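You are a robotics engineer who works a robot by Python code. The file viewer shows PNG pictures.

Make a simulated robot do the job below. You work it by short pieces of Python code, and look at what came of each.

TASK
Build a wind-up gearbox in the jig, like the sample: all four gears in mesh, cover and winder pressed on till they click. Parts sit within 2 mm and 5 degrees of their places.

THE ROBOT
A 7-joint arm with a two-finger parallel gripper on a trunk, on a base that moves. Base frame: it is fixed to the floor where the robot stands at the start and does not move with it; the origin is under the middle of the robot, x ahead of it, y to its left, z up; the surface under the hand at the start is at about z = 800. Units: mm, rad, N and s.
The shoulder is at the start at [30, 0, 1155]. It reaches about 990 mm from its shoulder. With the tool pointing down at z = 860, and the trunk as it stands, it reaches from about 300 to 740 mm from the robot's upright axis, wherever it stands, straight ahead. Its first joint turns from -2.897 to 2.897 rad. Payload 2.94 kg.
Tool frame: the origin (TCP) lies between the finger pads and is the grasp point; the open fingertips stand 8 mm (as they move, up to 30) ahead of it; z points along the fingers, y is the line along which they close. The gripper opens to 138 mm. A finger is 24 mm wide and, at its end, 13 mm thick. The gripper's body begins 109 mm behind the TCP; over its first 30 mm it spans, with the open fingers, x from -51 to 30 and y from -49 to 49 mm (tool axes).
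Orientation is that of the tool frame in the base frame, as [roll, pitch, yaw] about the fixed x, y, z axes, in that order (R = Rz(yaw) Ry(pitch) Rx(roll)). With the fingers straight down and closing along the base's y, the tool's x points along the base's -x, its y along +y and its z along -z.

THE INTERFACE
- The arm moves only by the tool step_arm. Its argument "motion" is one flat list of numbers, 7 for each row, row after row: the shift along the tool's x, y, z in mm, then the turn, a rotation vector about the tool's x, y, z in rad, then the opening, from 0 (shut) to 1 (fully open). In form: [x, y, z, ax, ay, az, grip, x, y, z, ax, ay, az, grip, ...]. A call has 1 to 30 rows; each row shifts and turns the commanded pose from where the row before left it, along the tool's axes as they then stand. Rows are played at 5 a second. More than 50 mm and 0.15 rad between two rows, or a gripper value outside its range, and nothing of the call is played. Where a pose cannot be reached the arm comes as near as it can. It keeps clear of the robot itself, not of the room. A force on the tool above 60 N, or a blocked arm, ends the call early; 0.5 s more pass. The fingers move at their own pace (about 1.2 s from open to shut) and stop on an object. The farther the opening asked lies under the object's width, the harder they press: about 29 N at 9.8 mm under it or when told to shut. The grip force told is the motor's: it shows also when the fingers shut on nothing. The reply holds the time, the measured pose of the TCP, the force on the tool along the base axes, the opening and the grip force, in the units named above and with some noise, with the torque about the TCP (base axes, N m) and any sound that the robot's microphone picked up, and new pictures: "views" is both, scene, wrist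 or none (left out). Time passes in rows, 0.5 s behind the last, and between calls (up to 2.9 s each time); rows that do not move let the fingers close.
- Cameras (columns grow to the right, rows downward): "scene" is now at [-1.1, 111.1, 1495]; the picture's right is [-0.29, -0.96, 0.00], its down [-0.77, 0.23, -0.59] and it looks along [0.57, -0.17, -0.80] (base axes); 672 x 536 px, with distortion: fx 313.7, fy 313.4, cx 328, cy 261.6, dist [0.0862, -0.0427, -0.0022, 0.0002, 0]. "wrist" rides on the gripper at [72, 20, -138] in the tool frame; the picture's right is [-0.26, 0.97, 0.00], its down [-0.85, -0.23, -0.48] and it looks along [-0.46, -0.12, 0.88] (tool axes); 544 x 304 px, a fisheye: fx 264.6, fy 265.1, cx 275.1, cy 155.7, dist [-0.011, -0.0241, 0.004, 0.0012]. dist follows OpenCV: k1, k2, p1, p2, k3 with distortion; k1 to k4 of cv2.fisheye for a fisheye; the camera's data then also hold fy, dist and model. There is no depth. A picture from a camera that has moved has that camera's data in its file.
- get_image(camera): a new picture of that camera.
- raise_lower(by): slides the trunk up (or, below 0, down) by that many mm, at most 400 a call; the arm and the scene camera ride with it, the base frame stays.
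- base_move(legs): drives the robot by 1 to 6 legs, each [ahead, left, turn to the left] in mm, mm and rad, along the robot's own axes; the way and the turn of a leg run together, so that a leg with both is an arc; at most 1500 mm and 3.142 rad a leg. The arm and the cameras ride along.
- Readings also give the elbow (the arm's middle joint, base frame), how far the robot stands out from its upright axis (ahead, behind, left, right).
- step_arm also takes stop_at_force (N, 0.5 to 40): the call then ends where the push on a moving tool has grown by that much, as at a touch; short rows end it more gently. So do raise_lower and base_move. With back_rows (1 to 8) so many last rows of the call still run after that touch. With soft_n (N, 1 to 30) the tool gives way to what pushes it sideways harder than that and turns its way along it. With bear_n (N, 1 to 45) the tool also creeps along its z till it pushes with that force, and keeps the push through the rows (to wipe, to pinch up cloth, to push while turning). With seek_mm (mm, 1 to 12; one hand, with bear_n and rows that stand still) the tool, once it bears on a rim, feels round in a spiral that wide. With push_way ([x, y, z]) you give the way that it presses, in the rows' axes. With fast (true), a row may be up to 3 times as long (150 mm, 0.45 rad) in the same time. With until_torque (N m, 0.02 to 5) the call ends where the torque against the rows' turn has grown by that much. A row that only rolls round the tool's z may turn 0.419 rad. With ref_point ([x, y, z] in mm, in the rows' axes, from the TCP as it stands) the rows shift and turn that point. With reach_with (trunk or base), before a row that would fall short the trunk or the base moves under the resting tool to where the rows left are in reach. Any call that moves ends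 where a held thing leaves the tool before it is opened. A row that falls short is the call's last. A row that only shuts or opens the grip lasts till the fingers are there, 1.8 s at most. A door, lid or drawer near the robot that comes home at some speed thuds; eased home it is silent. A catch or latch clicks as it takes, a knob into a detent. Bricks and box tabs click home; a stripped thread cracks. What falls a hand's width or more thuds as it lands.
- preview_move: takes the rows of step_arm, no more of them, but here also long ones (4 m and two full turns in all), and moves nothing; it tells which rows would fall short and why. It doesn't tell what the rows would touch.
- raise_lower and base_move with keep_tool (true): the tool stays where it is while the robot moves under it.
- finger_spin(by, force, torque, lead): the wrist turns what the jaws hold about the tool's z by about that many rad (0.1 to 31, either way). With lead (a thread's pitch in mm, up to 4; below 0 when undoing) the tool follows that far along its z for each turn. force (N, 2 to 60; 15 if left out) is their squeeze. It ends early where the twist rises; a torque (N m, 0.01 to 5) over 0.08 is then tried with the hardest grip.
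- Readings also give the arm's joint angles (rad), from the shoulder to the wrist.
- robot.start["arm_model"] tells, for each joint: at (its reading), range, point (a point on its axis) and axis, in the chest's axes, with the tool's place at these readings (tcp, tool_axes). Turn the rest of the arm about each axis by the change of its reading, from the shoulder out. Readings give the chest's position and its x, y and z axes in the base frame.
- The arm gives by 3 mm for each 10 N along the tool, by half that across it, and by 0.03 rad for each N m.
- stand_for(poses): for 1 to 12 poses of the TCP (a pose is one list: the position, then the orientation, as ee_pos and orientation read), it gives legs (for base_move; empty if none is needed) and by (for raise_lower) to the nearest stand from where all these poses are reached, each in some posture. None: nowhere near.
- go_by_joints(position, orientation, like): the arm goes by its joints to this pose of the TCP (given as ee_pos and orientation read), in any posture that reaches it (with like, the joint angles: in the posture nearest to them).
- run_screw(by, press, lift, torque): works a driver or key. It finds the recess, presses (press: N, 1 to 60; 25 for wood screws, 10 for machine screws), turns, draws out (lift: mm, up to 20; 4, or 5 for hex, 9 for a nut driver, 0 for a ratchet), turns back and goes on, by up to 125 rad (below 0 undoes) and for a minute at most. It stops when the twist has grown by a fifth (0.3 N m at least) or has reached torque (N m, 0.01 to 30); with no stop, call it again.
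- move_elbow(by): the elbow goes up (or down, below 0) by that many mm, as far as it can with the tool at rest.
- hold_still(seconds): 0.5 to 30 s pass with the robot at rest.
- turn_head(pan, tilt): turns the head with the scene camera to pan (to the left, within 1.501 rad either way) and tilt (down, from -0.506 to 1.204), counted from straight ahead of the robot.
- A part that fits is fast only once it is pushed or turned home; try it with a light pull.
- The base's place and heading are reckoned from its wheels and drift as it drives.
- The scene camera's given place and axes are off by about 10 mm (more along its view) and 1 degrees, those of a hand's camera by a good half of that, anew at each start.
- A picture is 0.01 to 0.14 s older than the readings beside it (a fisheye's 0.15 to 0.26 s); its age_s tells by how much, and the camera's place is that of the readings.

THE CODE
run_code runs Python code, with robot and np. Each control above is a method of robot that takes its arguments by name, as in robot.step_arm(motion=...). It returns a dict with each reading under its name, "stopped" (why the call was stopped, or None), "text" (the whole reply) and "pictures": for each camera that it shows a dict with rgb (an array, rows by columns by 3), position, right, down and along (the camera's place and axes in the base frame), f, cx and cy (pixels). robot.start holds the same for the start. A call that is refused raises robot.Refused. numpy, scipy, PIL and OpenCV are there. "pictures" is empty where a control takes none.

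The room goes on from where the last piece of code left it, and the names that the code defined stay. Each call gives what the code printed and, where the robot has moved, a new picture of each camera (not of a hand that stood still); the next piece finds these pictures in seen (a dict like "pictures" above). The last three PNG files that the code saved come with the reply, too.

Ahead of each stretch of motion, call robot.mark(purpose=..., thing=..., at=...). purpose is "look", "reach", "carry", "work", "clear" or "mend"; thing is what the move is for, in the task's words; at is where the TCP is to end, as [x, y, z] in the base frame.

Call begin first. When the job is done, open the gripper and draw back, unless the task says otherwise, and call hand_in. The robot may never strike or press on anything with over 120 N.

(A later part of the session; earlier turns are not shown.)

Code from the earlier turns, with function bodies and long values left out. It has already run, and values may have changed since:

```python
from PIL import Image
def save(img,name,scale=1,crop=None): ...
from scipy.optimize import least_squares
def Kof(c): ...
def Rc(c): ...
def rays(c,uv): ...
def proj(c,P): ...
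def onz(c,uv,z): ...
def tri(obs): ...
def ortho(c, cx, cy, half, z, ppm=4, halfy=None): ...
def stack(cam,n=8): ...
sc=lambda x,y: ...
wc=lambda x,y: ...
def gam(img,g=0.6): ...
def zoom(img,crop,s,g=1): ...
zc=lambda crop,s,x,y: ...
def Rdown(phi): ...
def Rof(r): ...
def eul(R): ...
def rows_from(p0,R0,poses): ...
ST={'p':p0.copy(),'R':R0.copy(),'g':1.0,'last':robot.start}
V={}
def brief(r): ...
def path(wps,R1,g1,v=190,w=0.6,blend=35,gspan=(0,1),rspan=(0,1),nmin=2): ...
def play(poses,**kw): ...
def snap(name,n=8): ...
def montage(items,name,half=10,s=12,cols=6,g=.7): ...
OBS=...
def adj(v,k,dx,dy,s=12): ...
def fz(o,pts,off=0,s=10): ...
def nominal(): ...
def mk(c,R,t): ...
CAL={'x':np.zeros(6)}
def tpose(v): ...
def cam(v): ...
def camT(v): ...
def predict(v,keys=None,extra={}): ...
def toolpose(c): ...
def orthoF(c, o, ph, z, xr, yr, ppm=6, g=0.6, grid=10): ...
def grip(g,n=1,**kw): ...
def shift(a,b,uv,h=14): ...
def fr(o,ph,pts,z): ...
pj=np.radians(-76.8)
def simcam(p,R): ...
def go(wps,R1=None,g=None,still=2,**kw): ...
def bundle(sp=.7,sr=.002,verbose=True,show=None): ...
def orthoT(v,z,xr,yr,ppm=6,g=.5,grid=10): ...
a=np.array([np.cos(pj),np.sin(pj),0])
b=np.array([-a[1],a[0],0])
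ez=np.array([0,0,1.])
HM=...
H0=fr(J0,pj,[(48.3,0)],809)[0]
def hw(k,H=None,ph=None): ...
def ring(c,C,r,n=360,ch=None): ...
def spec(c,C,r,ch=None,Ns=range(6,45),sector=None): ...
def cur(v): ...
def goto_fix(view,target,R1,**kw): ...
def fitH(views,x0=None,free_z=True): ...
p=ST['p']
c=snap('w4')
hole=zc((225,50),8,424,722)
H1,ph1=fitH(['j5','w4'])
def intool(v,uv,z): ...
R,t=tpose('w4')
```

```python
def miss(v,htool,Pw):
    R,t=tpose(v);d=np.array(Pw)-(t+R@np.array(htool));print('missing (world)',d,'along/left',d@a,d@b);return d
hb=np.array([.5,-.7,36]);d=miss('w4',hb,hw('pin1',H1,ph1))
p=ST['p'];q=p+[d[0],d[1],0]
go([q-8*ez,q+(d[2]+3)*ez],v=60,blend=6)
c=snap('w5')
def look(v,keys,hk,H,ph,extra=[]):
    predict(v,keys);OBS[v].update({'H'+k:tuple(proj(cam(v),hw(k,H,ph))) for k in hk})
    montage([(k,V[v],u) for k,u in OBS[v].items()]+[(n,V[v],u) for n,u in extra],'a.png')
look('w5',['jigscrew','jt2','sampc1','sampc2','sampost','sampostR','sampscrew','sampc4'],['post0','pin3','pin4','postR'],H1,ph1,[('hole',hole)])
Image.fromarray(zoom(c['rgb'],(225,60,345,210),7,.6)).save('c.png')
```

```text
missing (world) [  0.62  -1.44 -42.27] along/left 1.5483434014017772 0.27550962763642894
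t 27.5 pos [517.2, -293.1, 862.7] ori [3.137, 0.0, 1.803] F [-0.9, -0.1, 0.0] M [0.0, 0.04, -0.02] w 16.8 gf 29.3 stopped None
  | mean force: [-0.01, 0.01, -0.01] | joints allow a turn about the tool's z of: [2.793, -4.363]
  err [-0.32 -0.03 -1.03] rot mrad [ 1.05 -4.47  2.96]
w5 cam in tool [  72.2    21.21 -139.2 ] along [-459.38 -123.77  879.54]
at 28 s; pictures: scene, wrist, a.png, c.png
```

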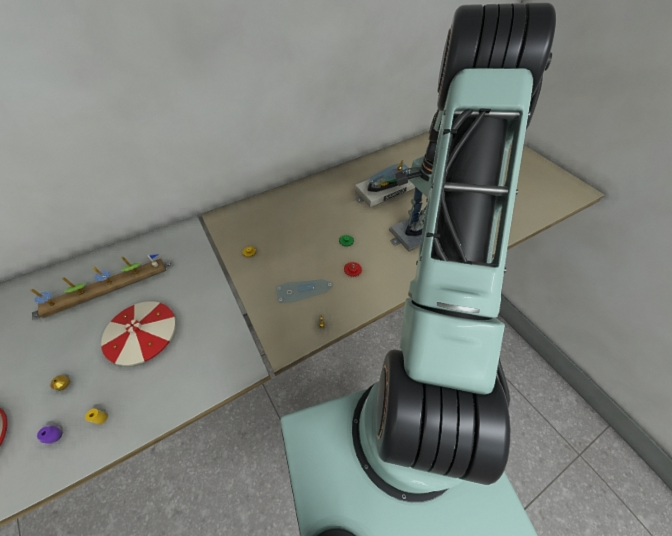

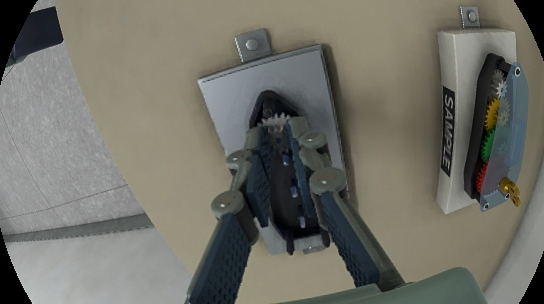

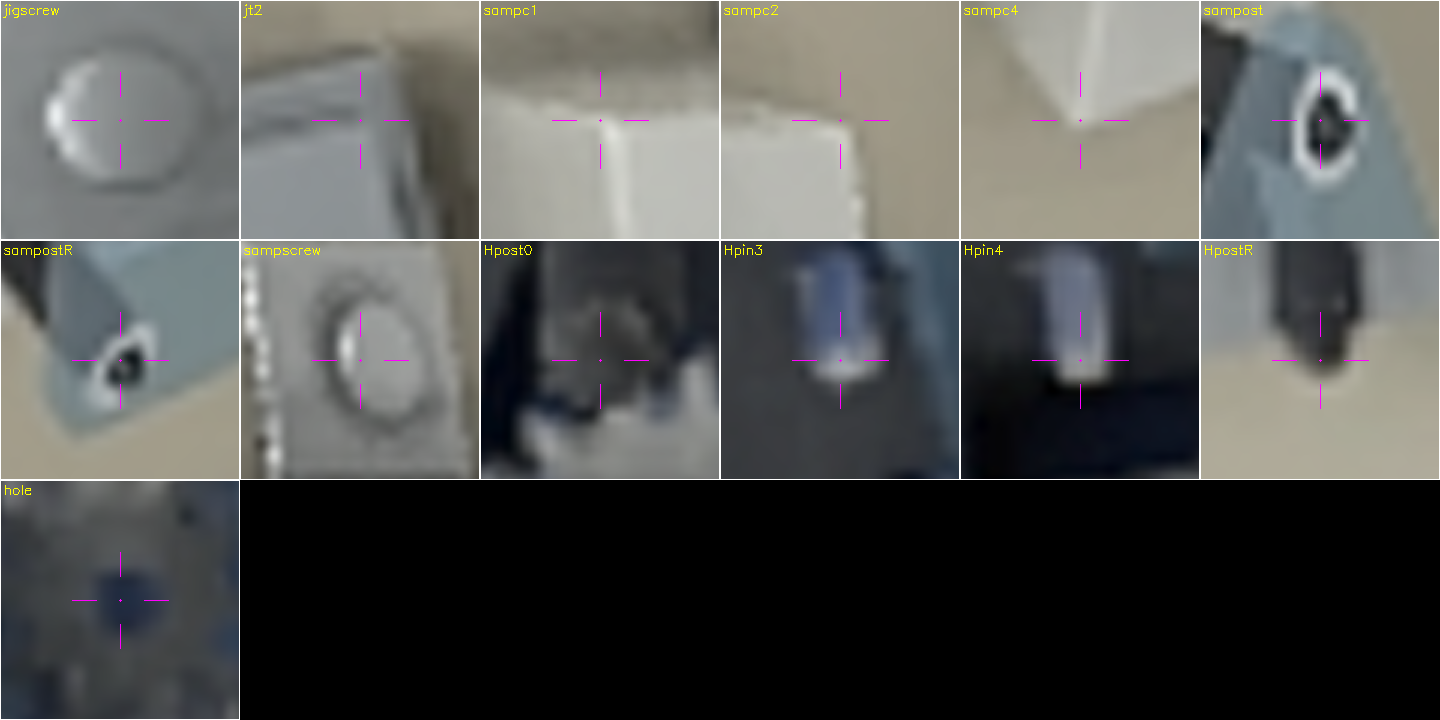

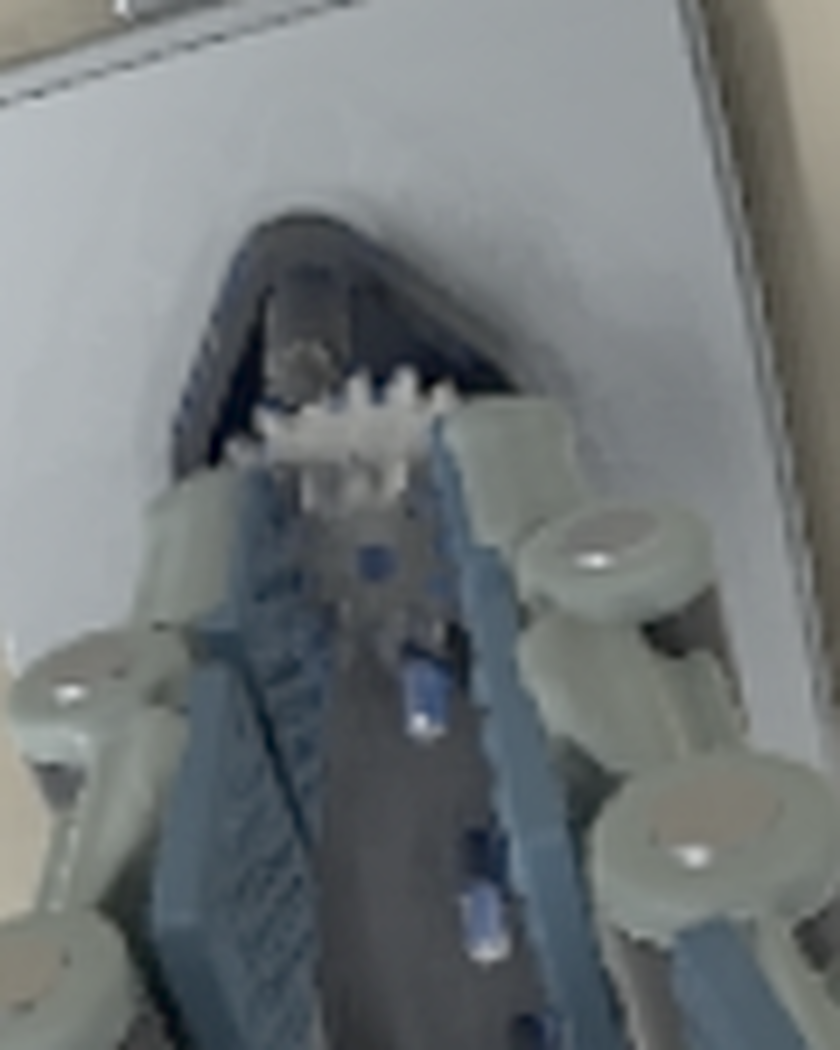

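```python
for k,d in {'jigscrew':(6,-2),'jt2':(6,0),'sampc1':(8,4),'sampc2':(8,6),'sampc4':(0,6),'sampost':(5,5),'sampostR':(4,6),'sampscrew':(18,2),'Hpost0':(4,0),'Hpin3':(4,2),'Hpin4':(4,6),'HpostR':(5,6)}.items(): adj('w5',k,*d)
OBS['w5']['Hpin2']=zc((225,60),7,427,727)
bundle(show=['H'],verbose=False)
H1,ph1=fitH(['j5','w4','w5'])
h=intool('w5',np.array(hole)+[.5,.1],23.5);print(h)
hb=np.array([h[0],h[1],36]);d=miss('w5',hb,hw('pin1',H1,ph1))
```

```text
H [ 516.65 -292.61  808.26] -76.90028288357716 res [ 0.31 -0.04 -0.44  0.12  0.05  0.22 -0.08 -0.28 -0.4   0.05  0.29 -0.02  0.12  0.42 -0.04 -0.1   0.16 -0.1   0.33  0.12 -0.04  0.14  0.18  0.07 -0.29 -0.34
  0.05  0.11 -0.   -0.18 -0.17 -0.16]
[ 0.36 -0.42 23.5 ]
missing (world) [-0.97 -0.22 -2.74] along/left -0.006170991888169338 -0.992006404811624
at 28 s; pictures: none, as the robot has not moved
```

```python
robot.mark(purpose='work',thing='slide the white gear onto its axle',at=[float(H1[0]),float(H1[1]),849])
q=ST['p']+[d[0]*.9,d[1]*.9,0]
ps=[(q-z*ez,ST['R'],ST['g']) for z in (0.3,1,2.2,3.4,4.6,6,8,10,12,13.5,15,16.5,18)]
r=play(ps,stop_at_force=4)
c=snap('w6')
look('w6',['jigscrew','jt2','sampc1','sampc2','sampost','sampostR','sampscrew','sampc4'],['post0','pin2','pin3','pin4','postR'],H1,ph1,[('hole',hole)])
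Image.fromarray(zoom(c['rgb'],(225,60,345,210),7,.6)).save('c.png')
```

```text
t 30.3 pos [516.9, -293.9, 852.4] ori [3.137, 0.0, 1.803] F [0.3, 0.2, 0.3] M [0.01, -0.05, -0.01] w 16.8 gf 29.6 stopped stopped in row 12: the force on the tool changed by as much as was asked; the commanded pose now lies on the row's line, as far along as the tool got
  | joints allow a turn about the tool's z of: [2.793, -4.363] | stopped in row 12: the force on the tool changed by as much as was asked; the commanded pose now lies on the row's line, as far along as the tool got
  err [ 0.25 -0.63  6.67] rot mrad [ 1.05 -4.47  2.96]
w6 cam in tool [  71.94   19.29 -139.11] along [-461.88 -124.04  878.24]
at 30 s; pictures: scene, wrist, a.png, c.png
```

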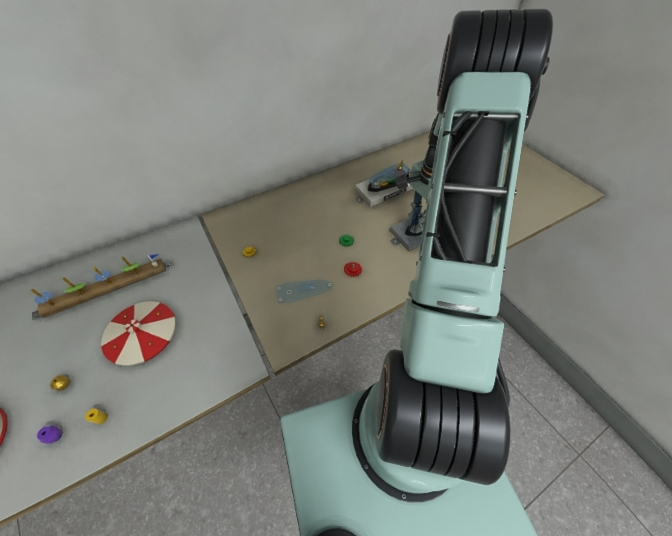

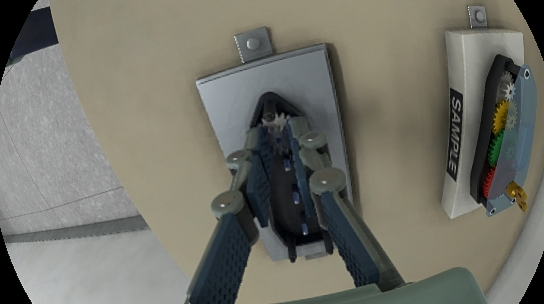

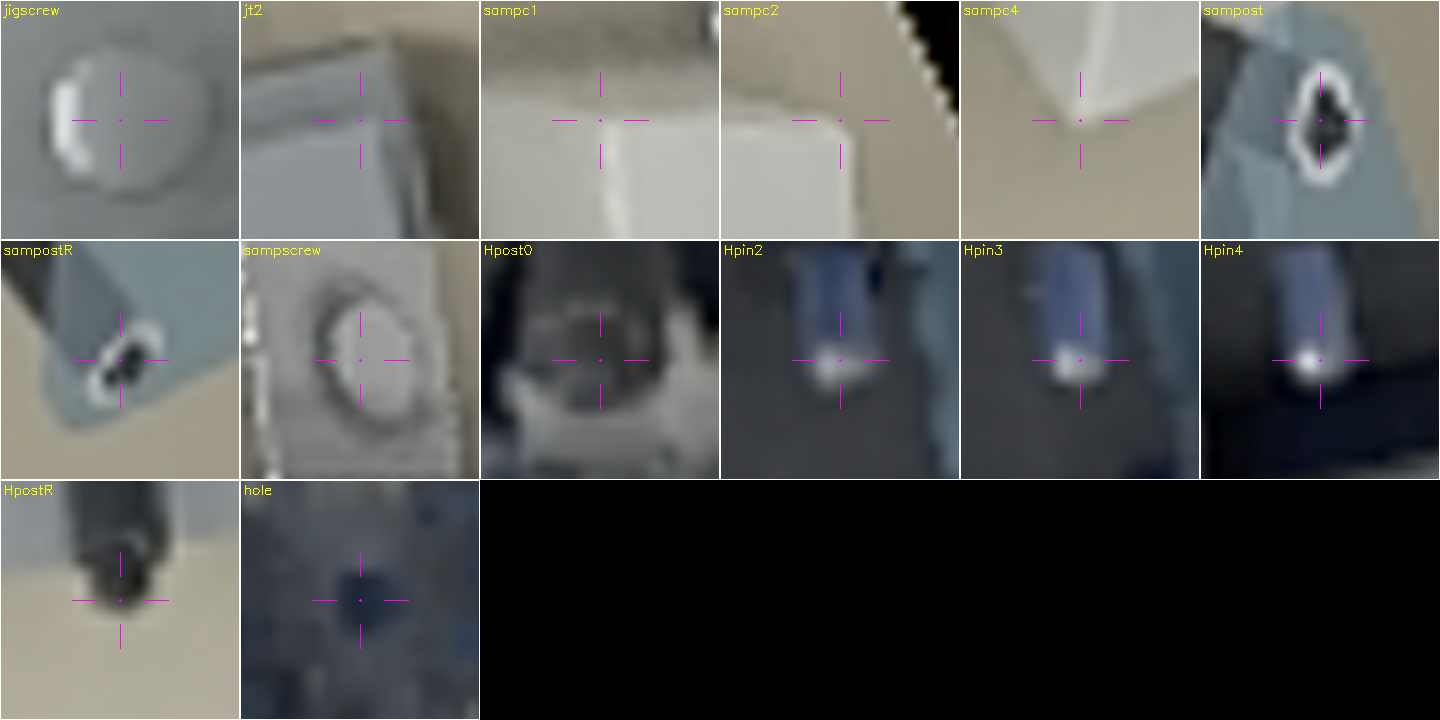

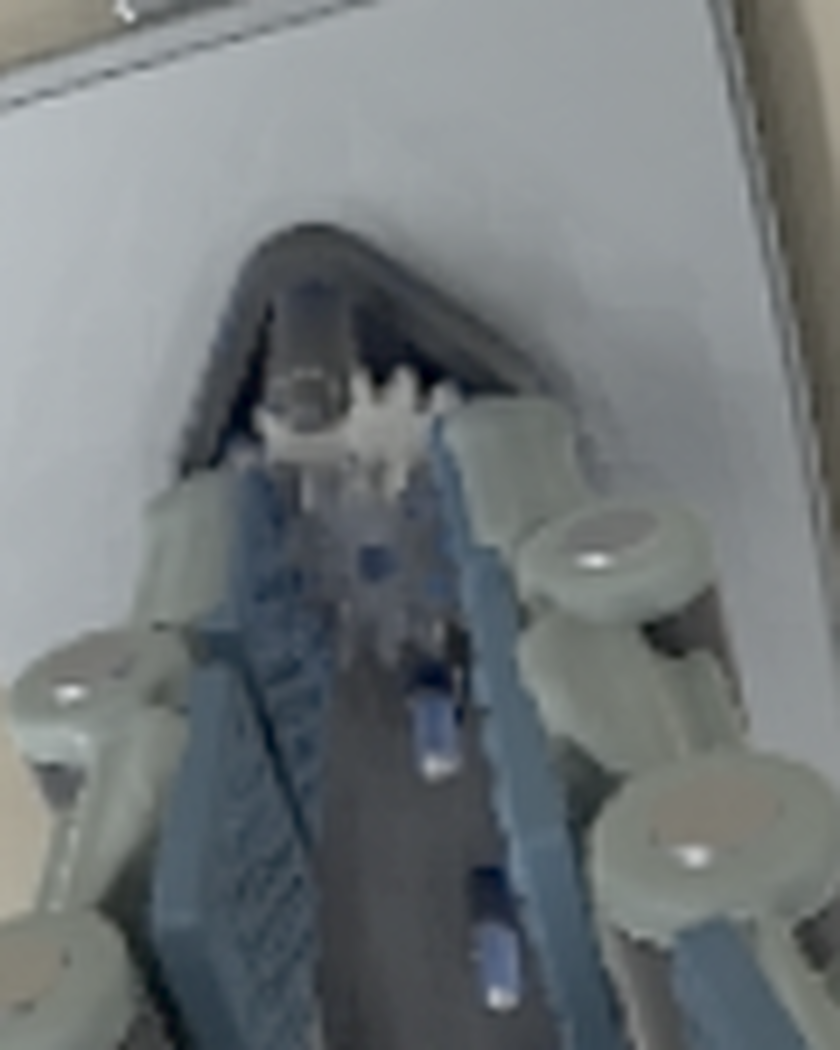

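```python
robot.mark(purpose='clear',thing='white gear',at=[float(x) for x in ST['p']+[0,0,35]])
p=ST['p'];R=ST['R']
play([(p+.6*ez,R,.15),(p+1*ez,R,.2),(p+2*ez,R,.22),(p+9*ez,R,.25),(p+21*ez,R,.28),(p+31*ez,R,.3),(p+35*ez,R,.3),(p+35*ez,R,.3),(p+35*ez,R,.3)])
c=snap('w7')
Cw1=hw('pin1',H1,ph1)
look('w7',['jigscrew','jt2','sampc1','sampc2','sampost','sampostR','sampscrew','sampc4'],['post0','pin1','pin2','pin3','pin4','postR'],H1,ph1)
Image.fromarray(zoom(c['rgb'],(225,60,345,210),7,.6)).save('c.png')
```

```text
t 32.7 pos [516.1, -292.9, 886.6] ori [3.137, 0.0, 1.803] F [-0.3, -0.2, 0.1] M [0.0, -0.01, -0.01] w 41.3 gf 0.0 stopped None
  | mean force: [-0.48, -0.23, 0.22] | joints allow a turn about the tool's z of: [2.793, -4.363]
  err [-0.8  1.  -0.8] rot mrad [ 1.05 -4.47  2.96]
w7 cam in tool [  71.42   20.61 -138.11] along [-461.79 -124.43  878.24]
at 33 s; pictures: scene, wrist, a.png, c.png
```

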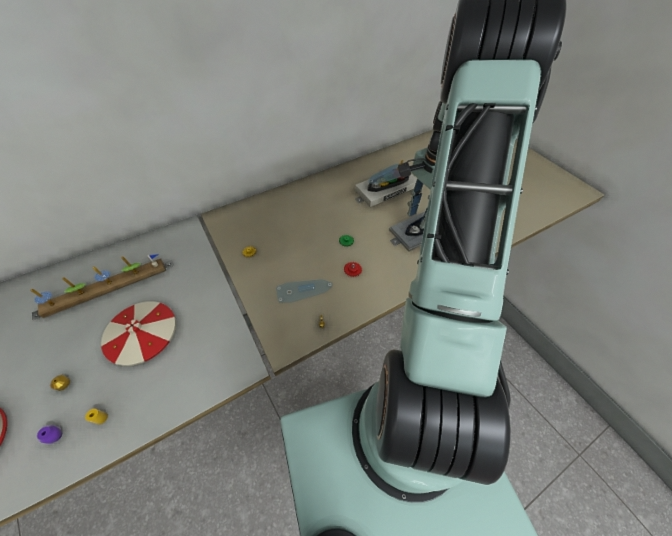

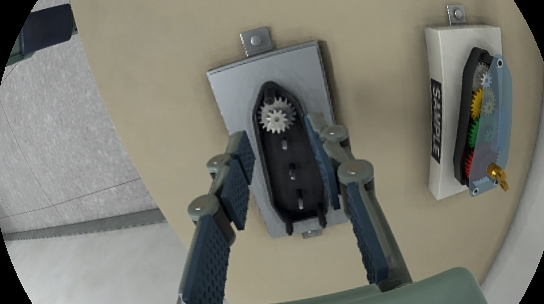

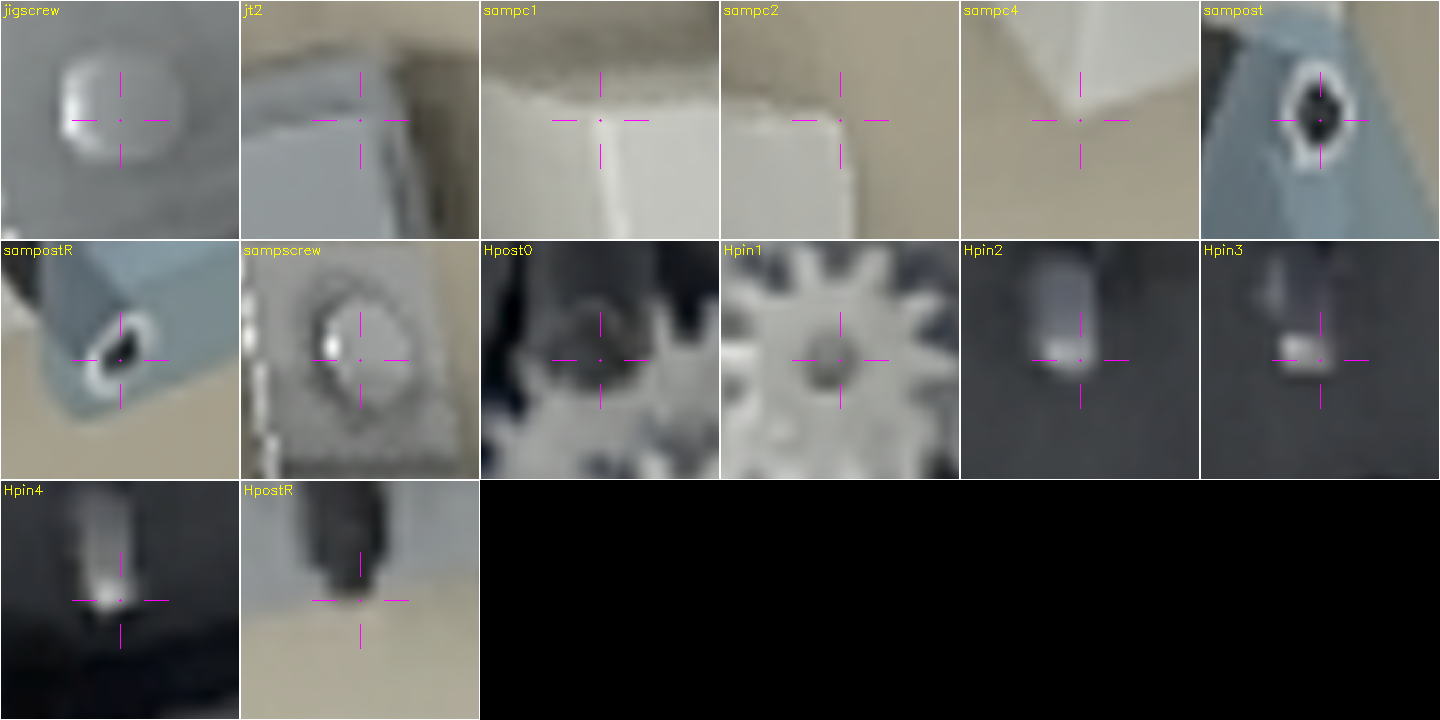

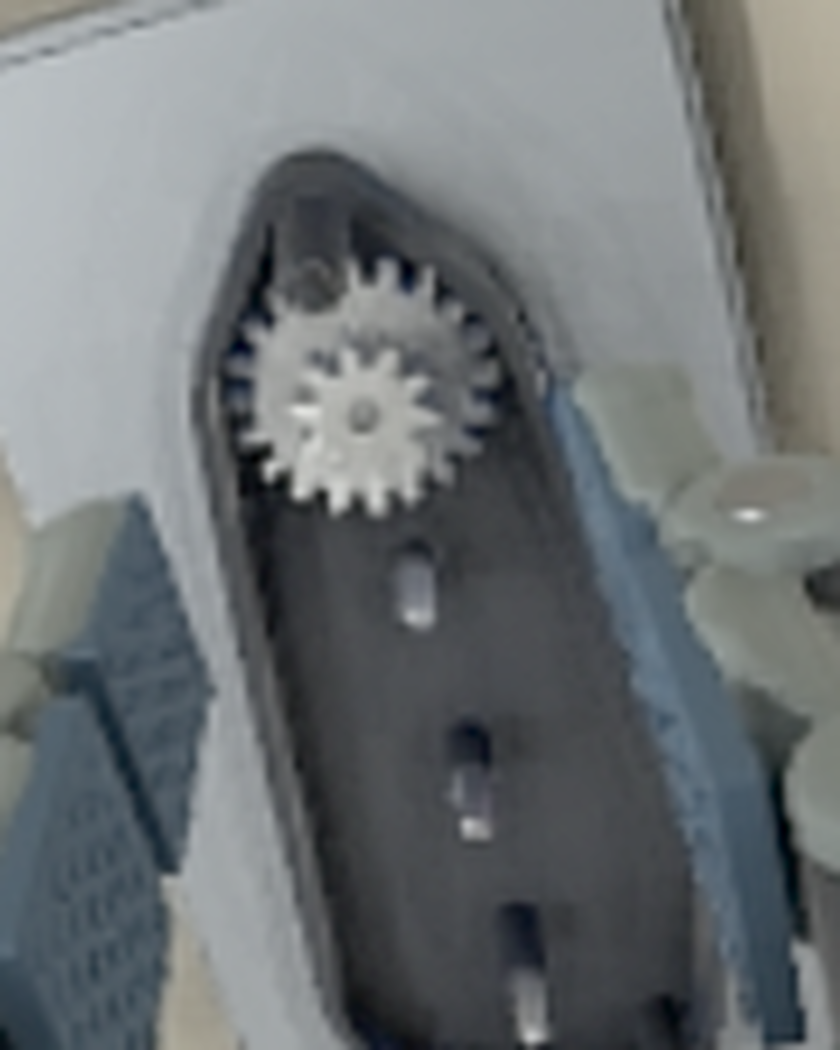

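```python
for k,d in {'jigscrew':(2,-10),'jt2':(6,-2),'sampc1':(2,-4),'sampc2':(0,-4),'sampc4':(-4,-6),'sampost':(-2,-5),'sampostR':(0,-7),'sampscrew':(6,-6),'Hpost0':(-2,-2),'Hpin2':(-8,-2),'Hpin3':(-12,-4),'Hpin4':(-10,-2),'HpostR':(-10,-12)}.items(): adj('w7',k,*d)
wh=(OBS['w7']['Hpin1'][0]-10/12,OBS['w7']['Hpin1'][1]+4/12);OBS['w7'].pop('Hpin1')
bundle(verbose=False);H1,ph1=fitH(['w7'])
c=cam('w7')
def gearfit(c,C,N,rs,ch=None,sector=None,free=True):
    # centre (x,y) and phase of a toothed ring in the plane z=C[2]
    def amp(xy):
        z=0
        for r in rs:
            th,I=ring(c,[xy[0],xy[1],C[2]],r,ch=ch);m=np.ones_like(th)
            if sector is not None:
                dd=np.abs((th-sector[0]+np.pi)%(2*np.pi)-np.pi);m=np.clip((sector[1]-dd)/(2*np.pi/N),0,1)
            from scipy.ndimage import uniform_filter1d
            I=I-uniform_filter1d(I,int(round(360/N)),mode='wrap');z=z+(I*m*np.exp(1j*N*th)).sum()/m.sum()
        return z/len(rs)
    xy=np.array(C[:2],float)
    if free:
        from scipy.optimize import minimize
        xy=minimize(lambda x:-abs(amp(x)),xy,method='Nelder-Mead',options={'initial_simplex':xy+np.array([[0,0],[.5,0],[0,.5]]),'xatol':.01}).x
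    z=amp(xy);return np.round(xy,2),round(abs(z),1),round(np.degrees(np.angle(z))/N,2)
C1=onz(c,wh,825);print(C1,hw('pin1',H1,ph1))
print('pinion',gearfit(c,C1,10,(6.5,7.5,8),free=False),gearfit(c,C1,10,(6.5,7.5,8),sector=(ph1+np.pi,2),free=False))
for z in (816.5,817.5,818.5): print('wheel',z,gearfit(c,[C1[0],C1[1],z],20,(14,15,15.5)))
Image.fromarray(orthoF(c,C1,ph1,825,(-25,25),(-25,25),14,1,5)).save('c.png')
Y=onz(cam('0'),zc((372,95),10,1020-600,198),810);print('yellow',Y)
```

```text
H [ 516.53 -293.34  807.13] -77.13566935045783 res [-0.09  0.14  0.08 -0.1   0.24 -0.06 -0.09 -0.33 -0.15  0.34]
[ 516.16 -292.94  825.  ] [ 516.53 -293.34  822.97]
pinion (array([ 516.16, -292.94]), np.float64(13.1), np.float64(-5.98)) (array([ 516.16, -292.94]), np.float64(19.5), np.float64(-6.3))
wheel 816.5 (array([ 516.28, -292.62]), np.float64(16.5), np.float64(4.08))
wheel 817.5 (array([ 516.27, -292.23]), np.float64(16.5), np.float64(4.11))
wheel 818.5 (array([ 516.26, -291.85]), np.float64(16.4), np.float64(4.12))
yellow [584.64 180.81 810.  ]
at 33 s; pictures: c.png
```

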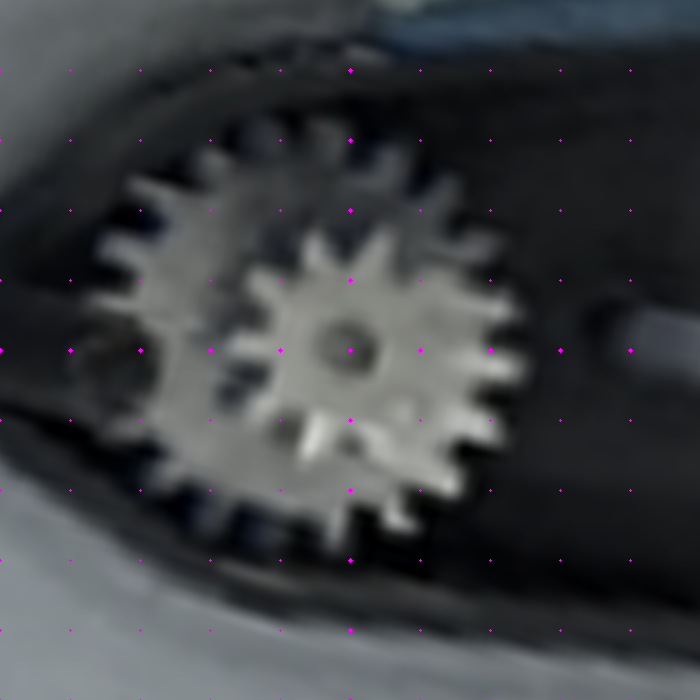

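```python
PH={'white':-6.2}
robot.mark(purpose='reach',thing='yellow gear',at=[584.6,180.8,835.5])
go([(540,-150,900),(580,140,888),(Y[0],Y[1],868)],Rdown(np.radians(-35)),0.25,v=195,blend=90)
c=snap('y1');save(c['rgb'],'b.png',3)
OBS['0']['yellow']=zc((372,95),10,1020-600,198);CAL['P']['yellow']=Y
predict('y1',['yellow','green','cov1','sampscrew','jigscrew','jb1'])
montage([(k,V['y1'],u) for k,u in OBS['y1'].items()]+[('y0',V['0'],OBS['0']['yellow'])],'a.png')
Image.fromarray(zoom(c['rgb'],(225,70,345,190),9,.9)).save('c.png')
```

```text
t 36.6 pos [583.2, 180.9, 868.0] ori [-3.139, 0.007, 2.528] F [-0.2, 0.7, 0.5] M [0.0, 0.0, -0.01] w 34.9 gf 0.0 stopped None
  | mean force: [-0.32, -0.27, 0.01] | joints allow a turn about the tool's z of: [2.618, -4.538]
  err [-1.44  0.09  0.  ] rot mrad [-6.14 -4.24 -2.74]
y1 cam in tool [  70.66   17.81 -138.24] along [-458.86 -122.9   880.06]
at 37 s; pictures: scene, wrist, b.png, a.png, c.png
```

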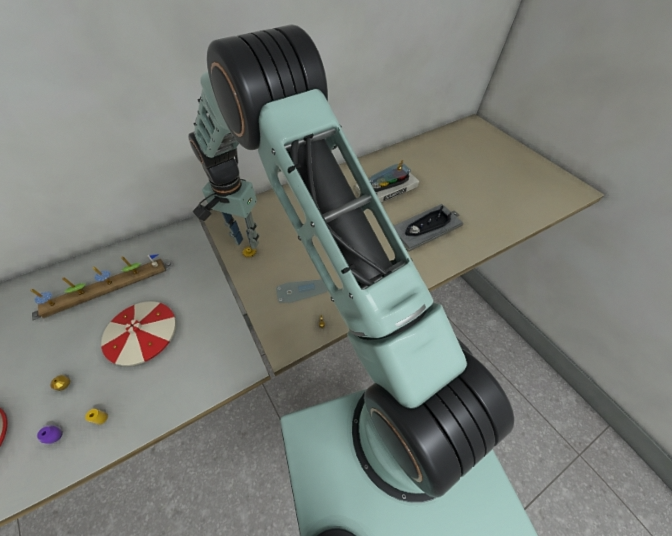

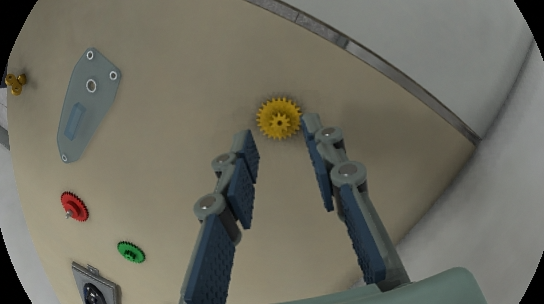

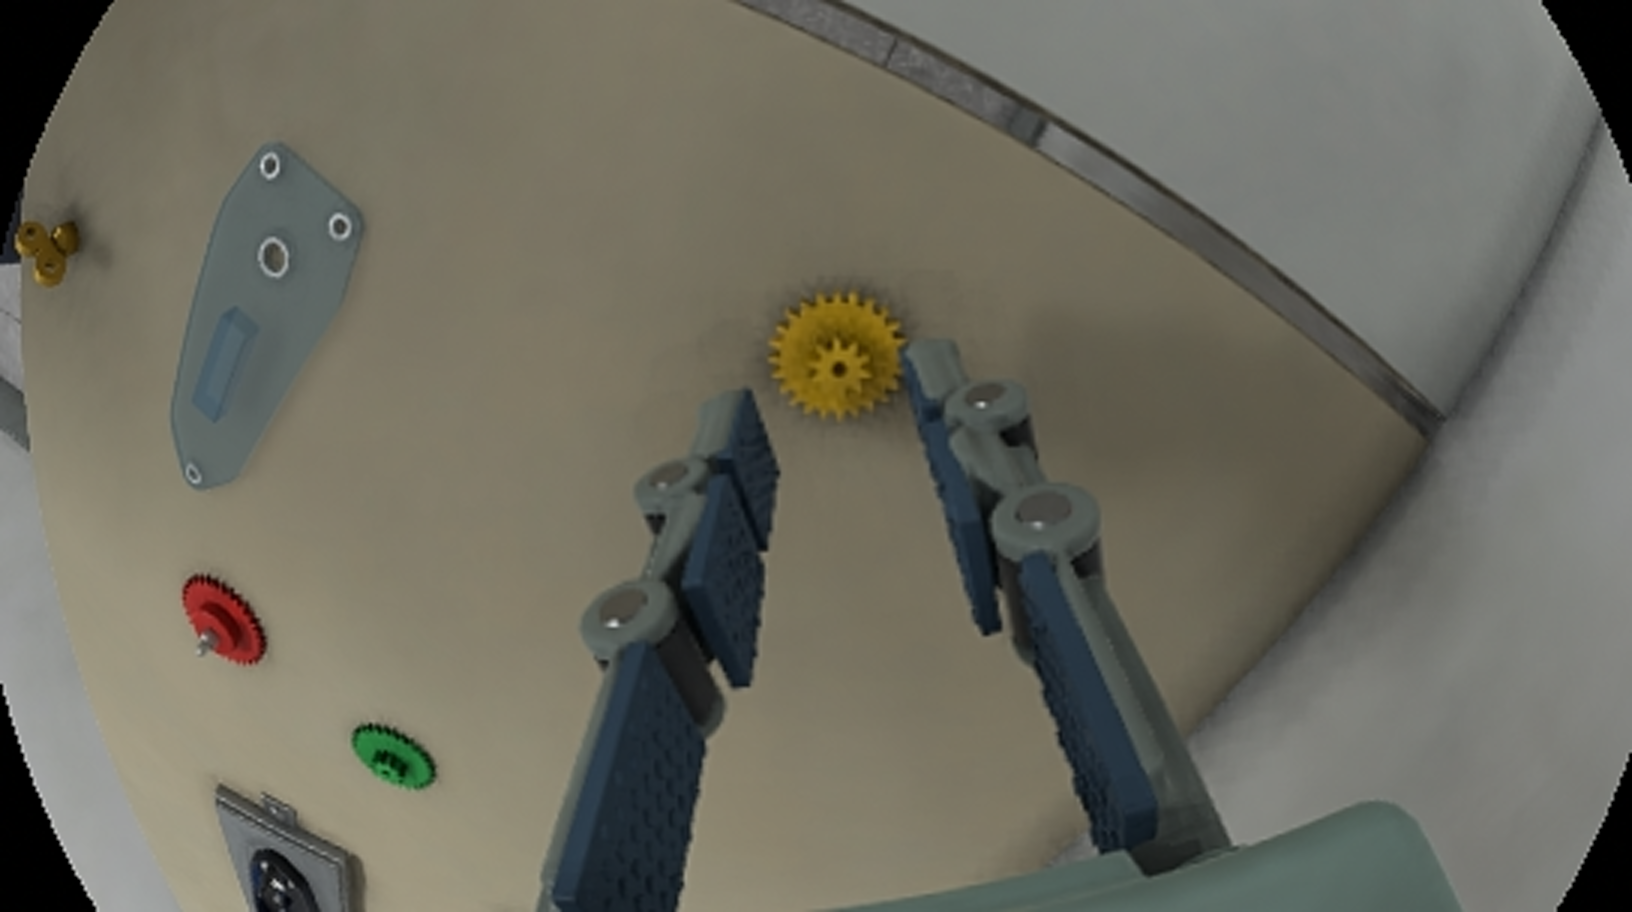

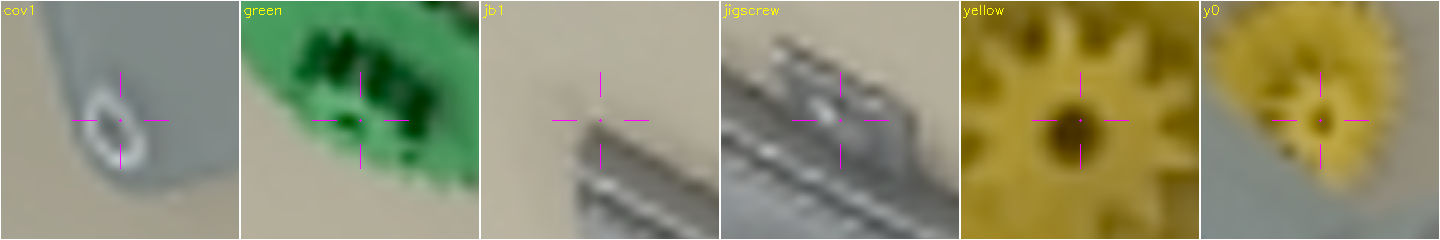

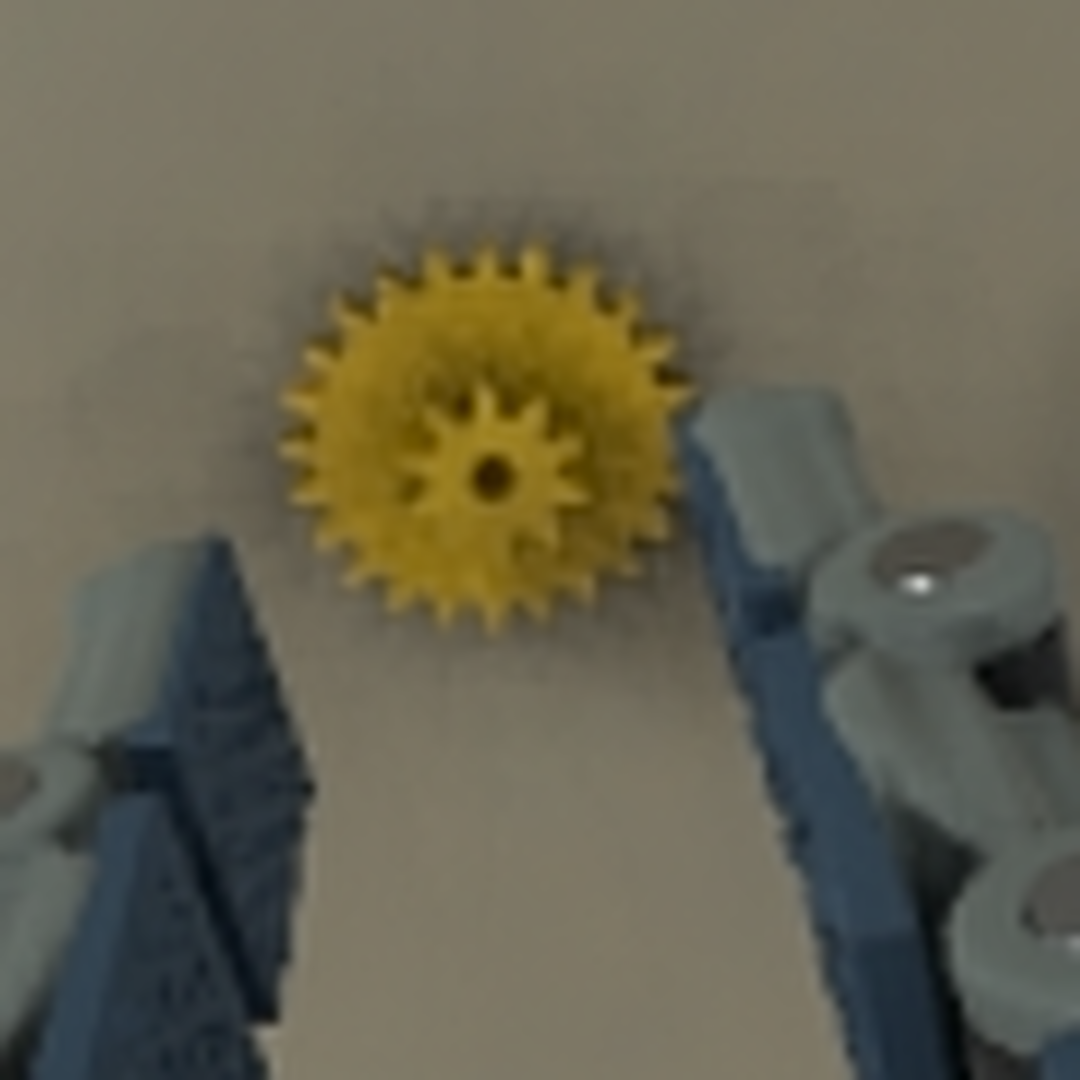

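```python
for k,d in {'cov1':(-6,10),'green':(-10,2),'jb1':(-6,2),'jigscrew':(-6,-2),'yellow':(-7,14)}.items(): adj('y1',k,*d)
adj('0','yellow',2,2)
OBS['y1'].update({'cov2':wc(273.5,257),'cov3':wc(339.5,227),'cov4':wc(269.5,165.5)})
OBS['0'].update({'cov2':wc(1069,87),'cov3':wc(1118,115),'cov4':wc(1108,52)})
montage([(k+v,V[v],OBS[v][k]) for v in ['0','y1'] for k in ['cov2','cov3','cov4']],'a.png')
bundle(verbose=False);print({k:CAL['P'][k] for k in ['yellow','green','white','cov1','cov2','cov3','cov4']},CAL['x'],CAL['dv']['y1'])
c=cam('y1');Cy=CAL['P']['yellow'];ych=(1,1,-1.5)
print(spec(c,Cy,7.5),spec(c,Cy-8*ez,18,ch=ych))
print('pinion',gearfit(c,Cy,10,(6.5,7.5,8),free=False),gearfit(c,Cy,10,(6.5,7.5,8),sector=(np.radians(145),2),free=False))
for dz in (-7,-8,-9): print('wheel',dz,gearfit(c,Cy+dz*ez,24,(17,18,18.5),ch=ych))
Image.fromarray(zoom(V['y1']['rgb'],(0,60,40,105),20,.7)).save('b.png')
Image.fromarray(orthoF(c,Cy,0,Cy[2],(-25,25),(-25,25),14,.8,5)).save('c.png')
```

```text
{'yellow': array([584.93, 180.56, 810.38]), 'green': array([546.74, -96.18, 810.02]), 'white': array([356.26, -97.2 , 810.27]), 'cov1': array([414.79,  -6.06, 801.68]), 'cov2': array([422.84, 100.82, 801.74]), 'cov3': array([441.99, 124.24, 802.56]), 'cov4': array([407.72, 126.3 , 801.88])} [  4.81  -1.63  -0.63  -3.43 -13.54   7.3 ] [ 0.14  0.66 -0.12  0.16 -0.34  1.  ]
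[(10, np.float64(8.7), np.float64(-8.8)), (9, np.float64(3.3), np.float64(16.9)), (11, np.float64(2.4), np.float64(-0.1))] [(24, np.float64(13.4), np.float64(-4.2)), (6, np.float64(4.7), np.float64(9.9)), (8, np.float64(3.2), np.float64(17.9))]
pinion (array([584.93, 180.56]), np.float64(7.9), np.float64(-8.9)) (array([584.93, 180.56]), np.float64(10.2), np.float64(-9.05))
wheel -7 (array([584.55, 180.88]), np.float64(12.6), np.float64(-4.18))
wheel -8 (array([584.83, 180.59]), np.float64(12.7), np.float64(-4.18))
wheel -9 (array([585.09, 180.31]), np.float64(12.8), np.float64(-4.18))
at 37 s; pictures: a.png, b.png, c.png
```

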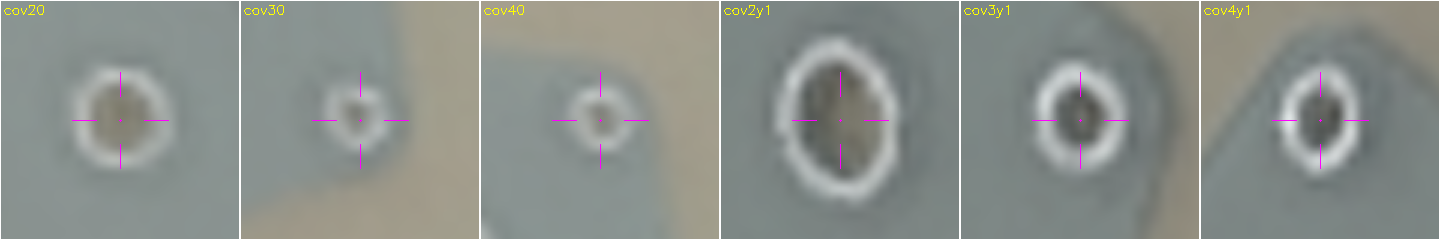

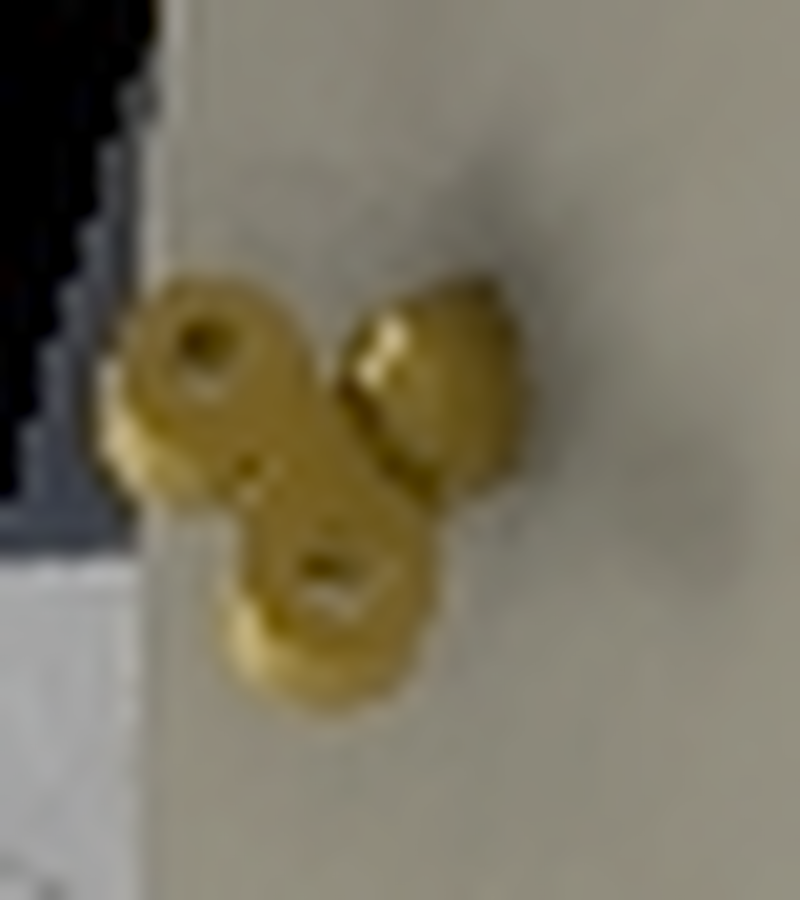

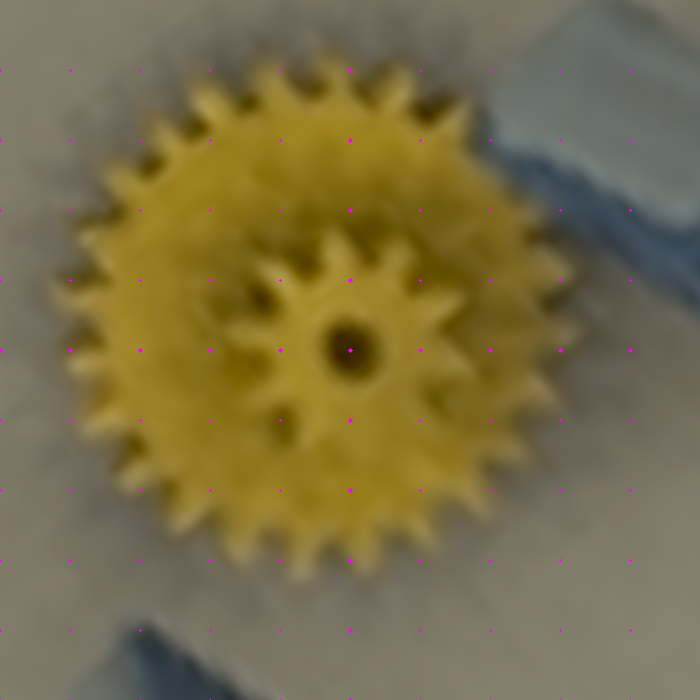

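```python
goto_fix('y1',(Cy[0],Cy[1],835.4),Rdown(np.radians(-45)),g=0.19,v=60,still=0)
grip(0.03,2)
c=snap('y2');Image.fromarray(zoom(c['rgb'],(225,90,345,200),9,.7)).save('c.png')
R,t=tpose('y2');print('expected in tool',R.T@(Cy-t),proj(cam('y2'),Cy))
montage([('y',c,proj(cam('y2'),Cy))],'a.png',cols=1,half=20)
```

```text
t 38.1 pos [584.6, 182.1, 835.1] ori [3.139, 0.0, 2.356] F [-0.3, -0.3, -0.1] M [-0.02, -0.02, 0.01] w 25.5 gf 0.1 stopped None
  | joints allow a turn about the tool's z of: [2.443, -4.712]
  err [-1.54  1.52 -0.5 ] rot mrad [ 1.83 -1.83 -0.19]
t 39.1 pos [584.6, 182.1, 835.1] ori [3.139, 0.002, 2.356] F [-0.1, 0.0, -0.5] M [-0.01, 0.0, -0.01] w 16.6 gf 29.3 stopped None
  | mean force: [0.11, -0.02, 0.14] | joints allow a turn about the tool's z of: [2.443, -4.712]
  err [-1.54  1.52 -0.5 ] rot mrad [ 0.42 -3.25 -0.19]
y2 cam in tool [  71.15   19.72 -137.99] along [-457.25 -125.58  880.49]
expected in tool [-1.18 -1.09 24.47] [277.68 141.45]
at 39 s; pictures: scene, wrist, c.png, a.png
```

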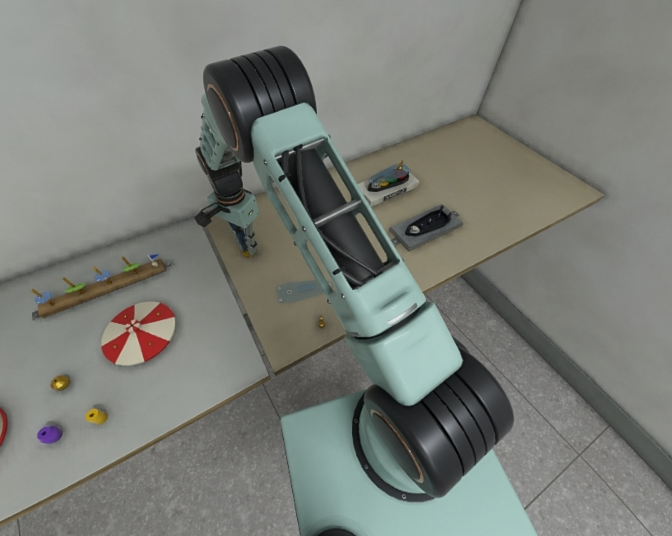

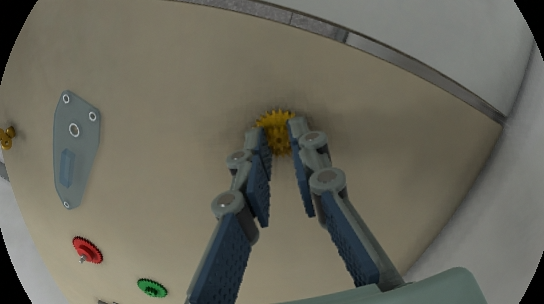

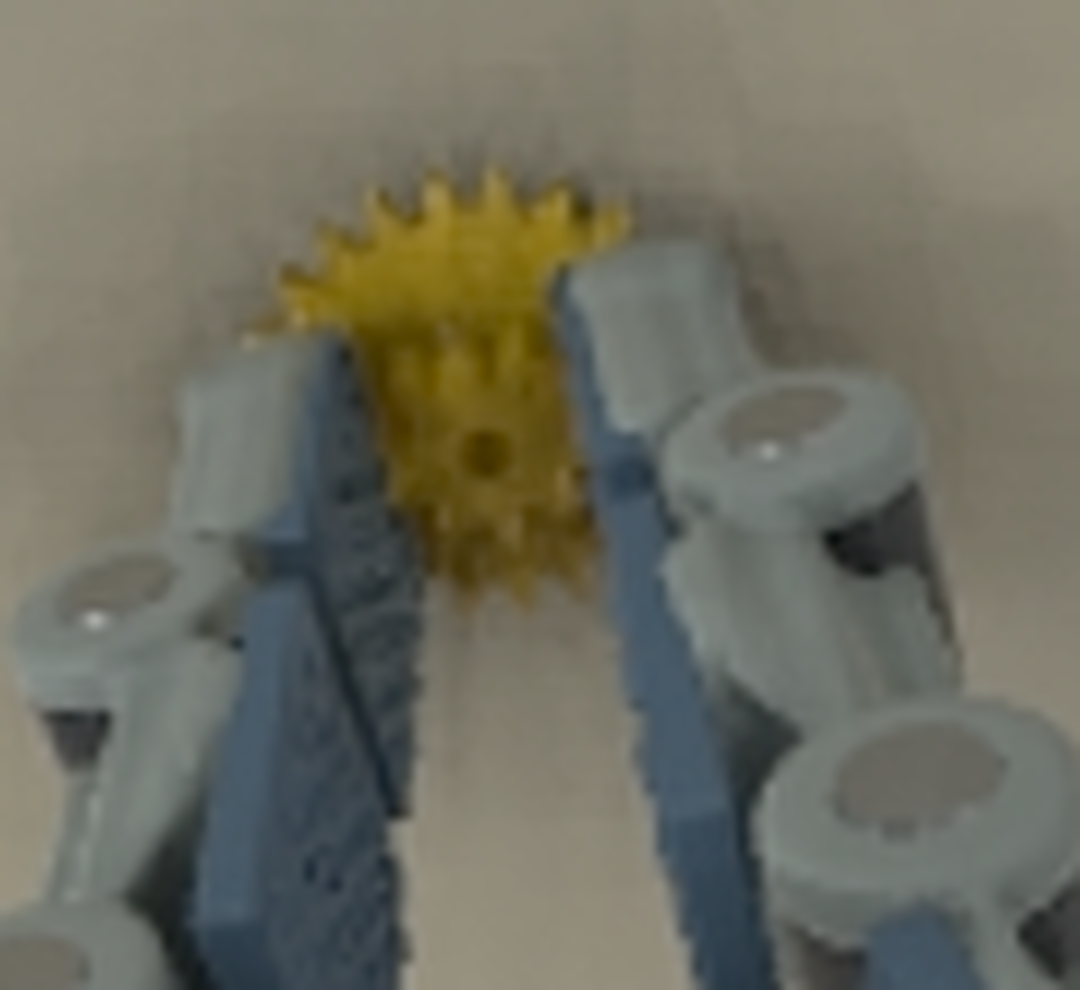

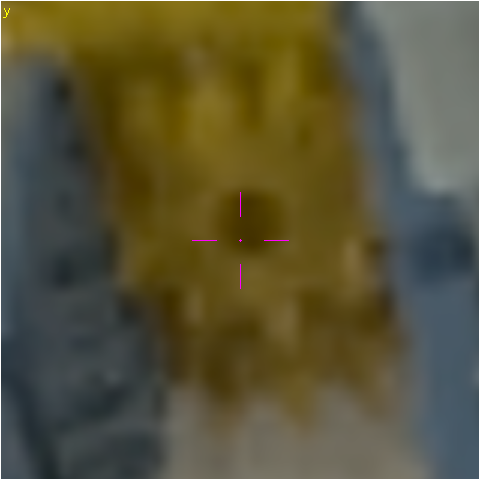

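```python
F3=np.diag([-1.,1,-1])
def camF(v):
    c=camT(v);return mk(c,F3@Rc(c),F3@c['position'])   # x forward, y left, z up, origin TCP
holeY=(278.5,139.8);hy=intool('y2',holeY,24.5);print(hy)
c=camF('y2');C=F3@hy
print('wheel',gearfit(c,C-8.2*ez,24,(17,18,18.5),ch=ych,sector=(np.pi,.9),free=False),gearfit(c,C-8.2*ez,24,(17,18,18.5),ch=ych,sector=(0,.5),free=False))
Image.fromarray(orthoF(c,C,0,C[2]-8.2,(-25,25),(-25,25),14,.8,5)).save('c.png')
```

```text
[-0.13 -0.22 24.5 ]
wheel (array([ 0.13, -0.22]), np.float64(15.2), np.float64(-3.68)) (array([ 0.13, -0.22]), np.float64(3.4), np.float64(-3.88))
at 39 s; pictures: c.png
```

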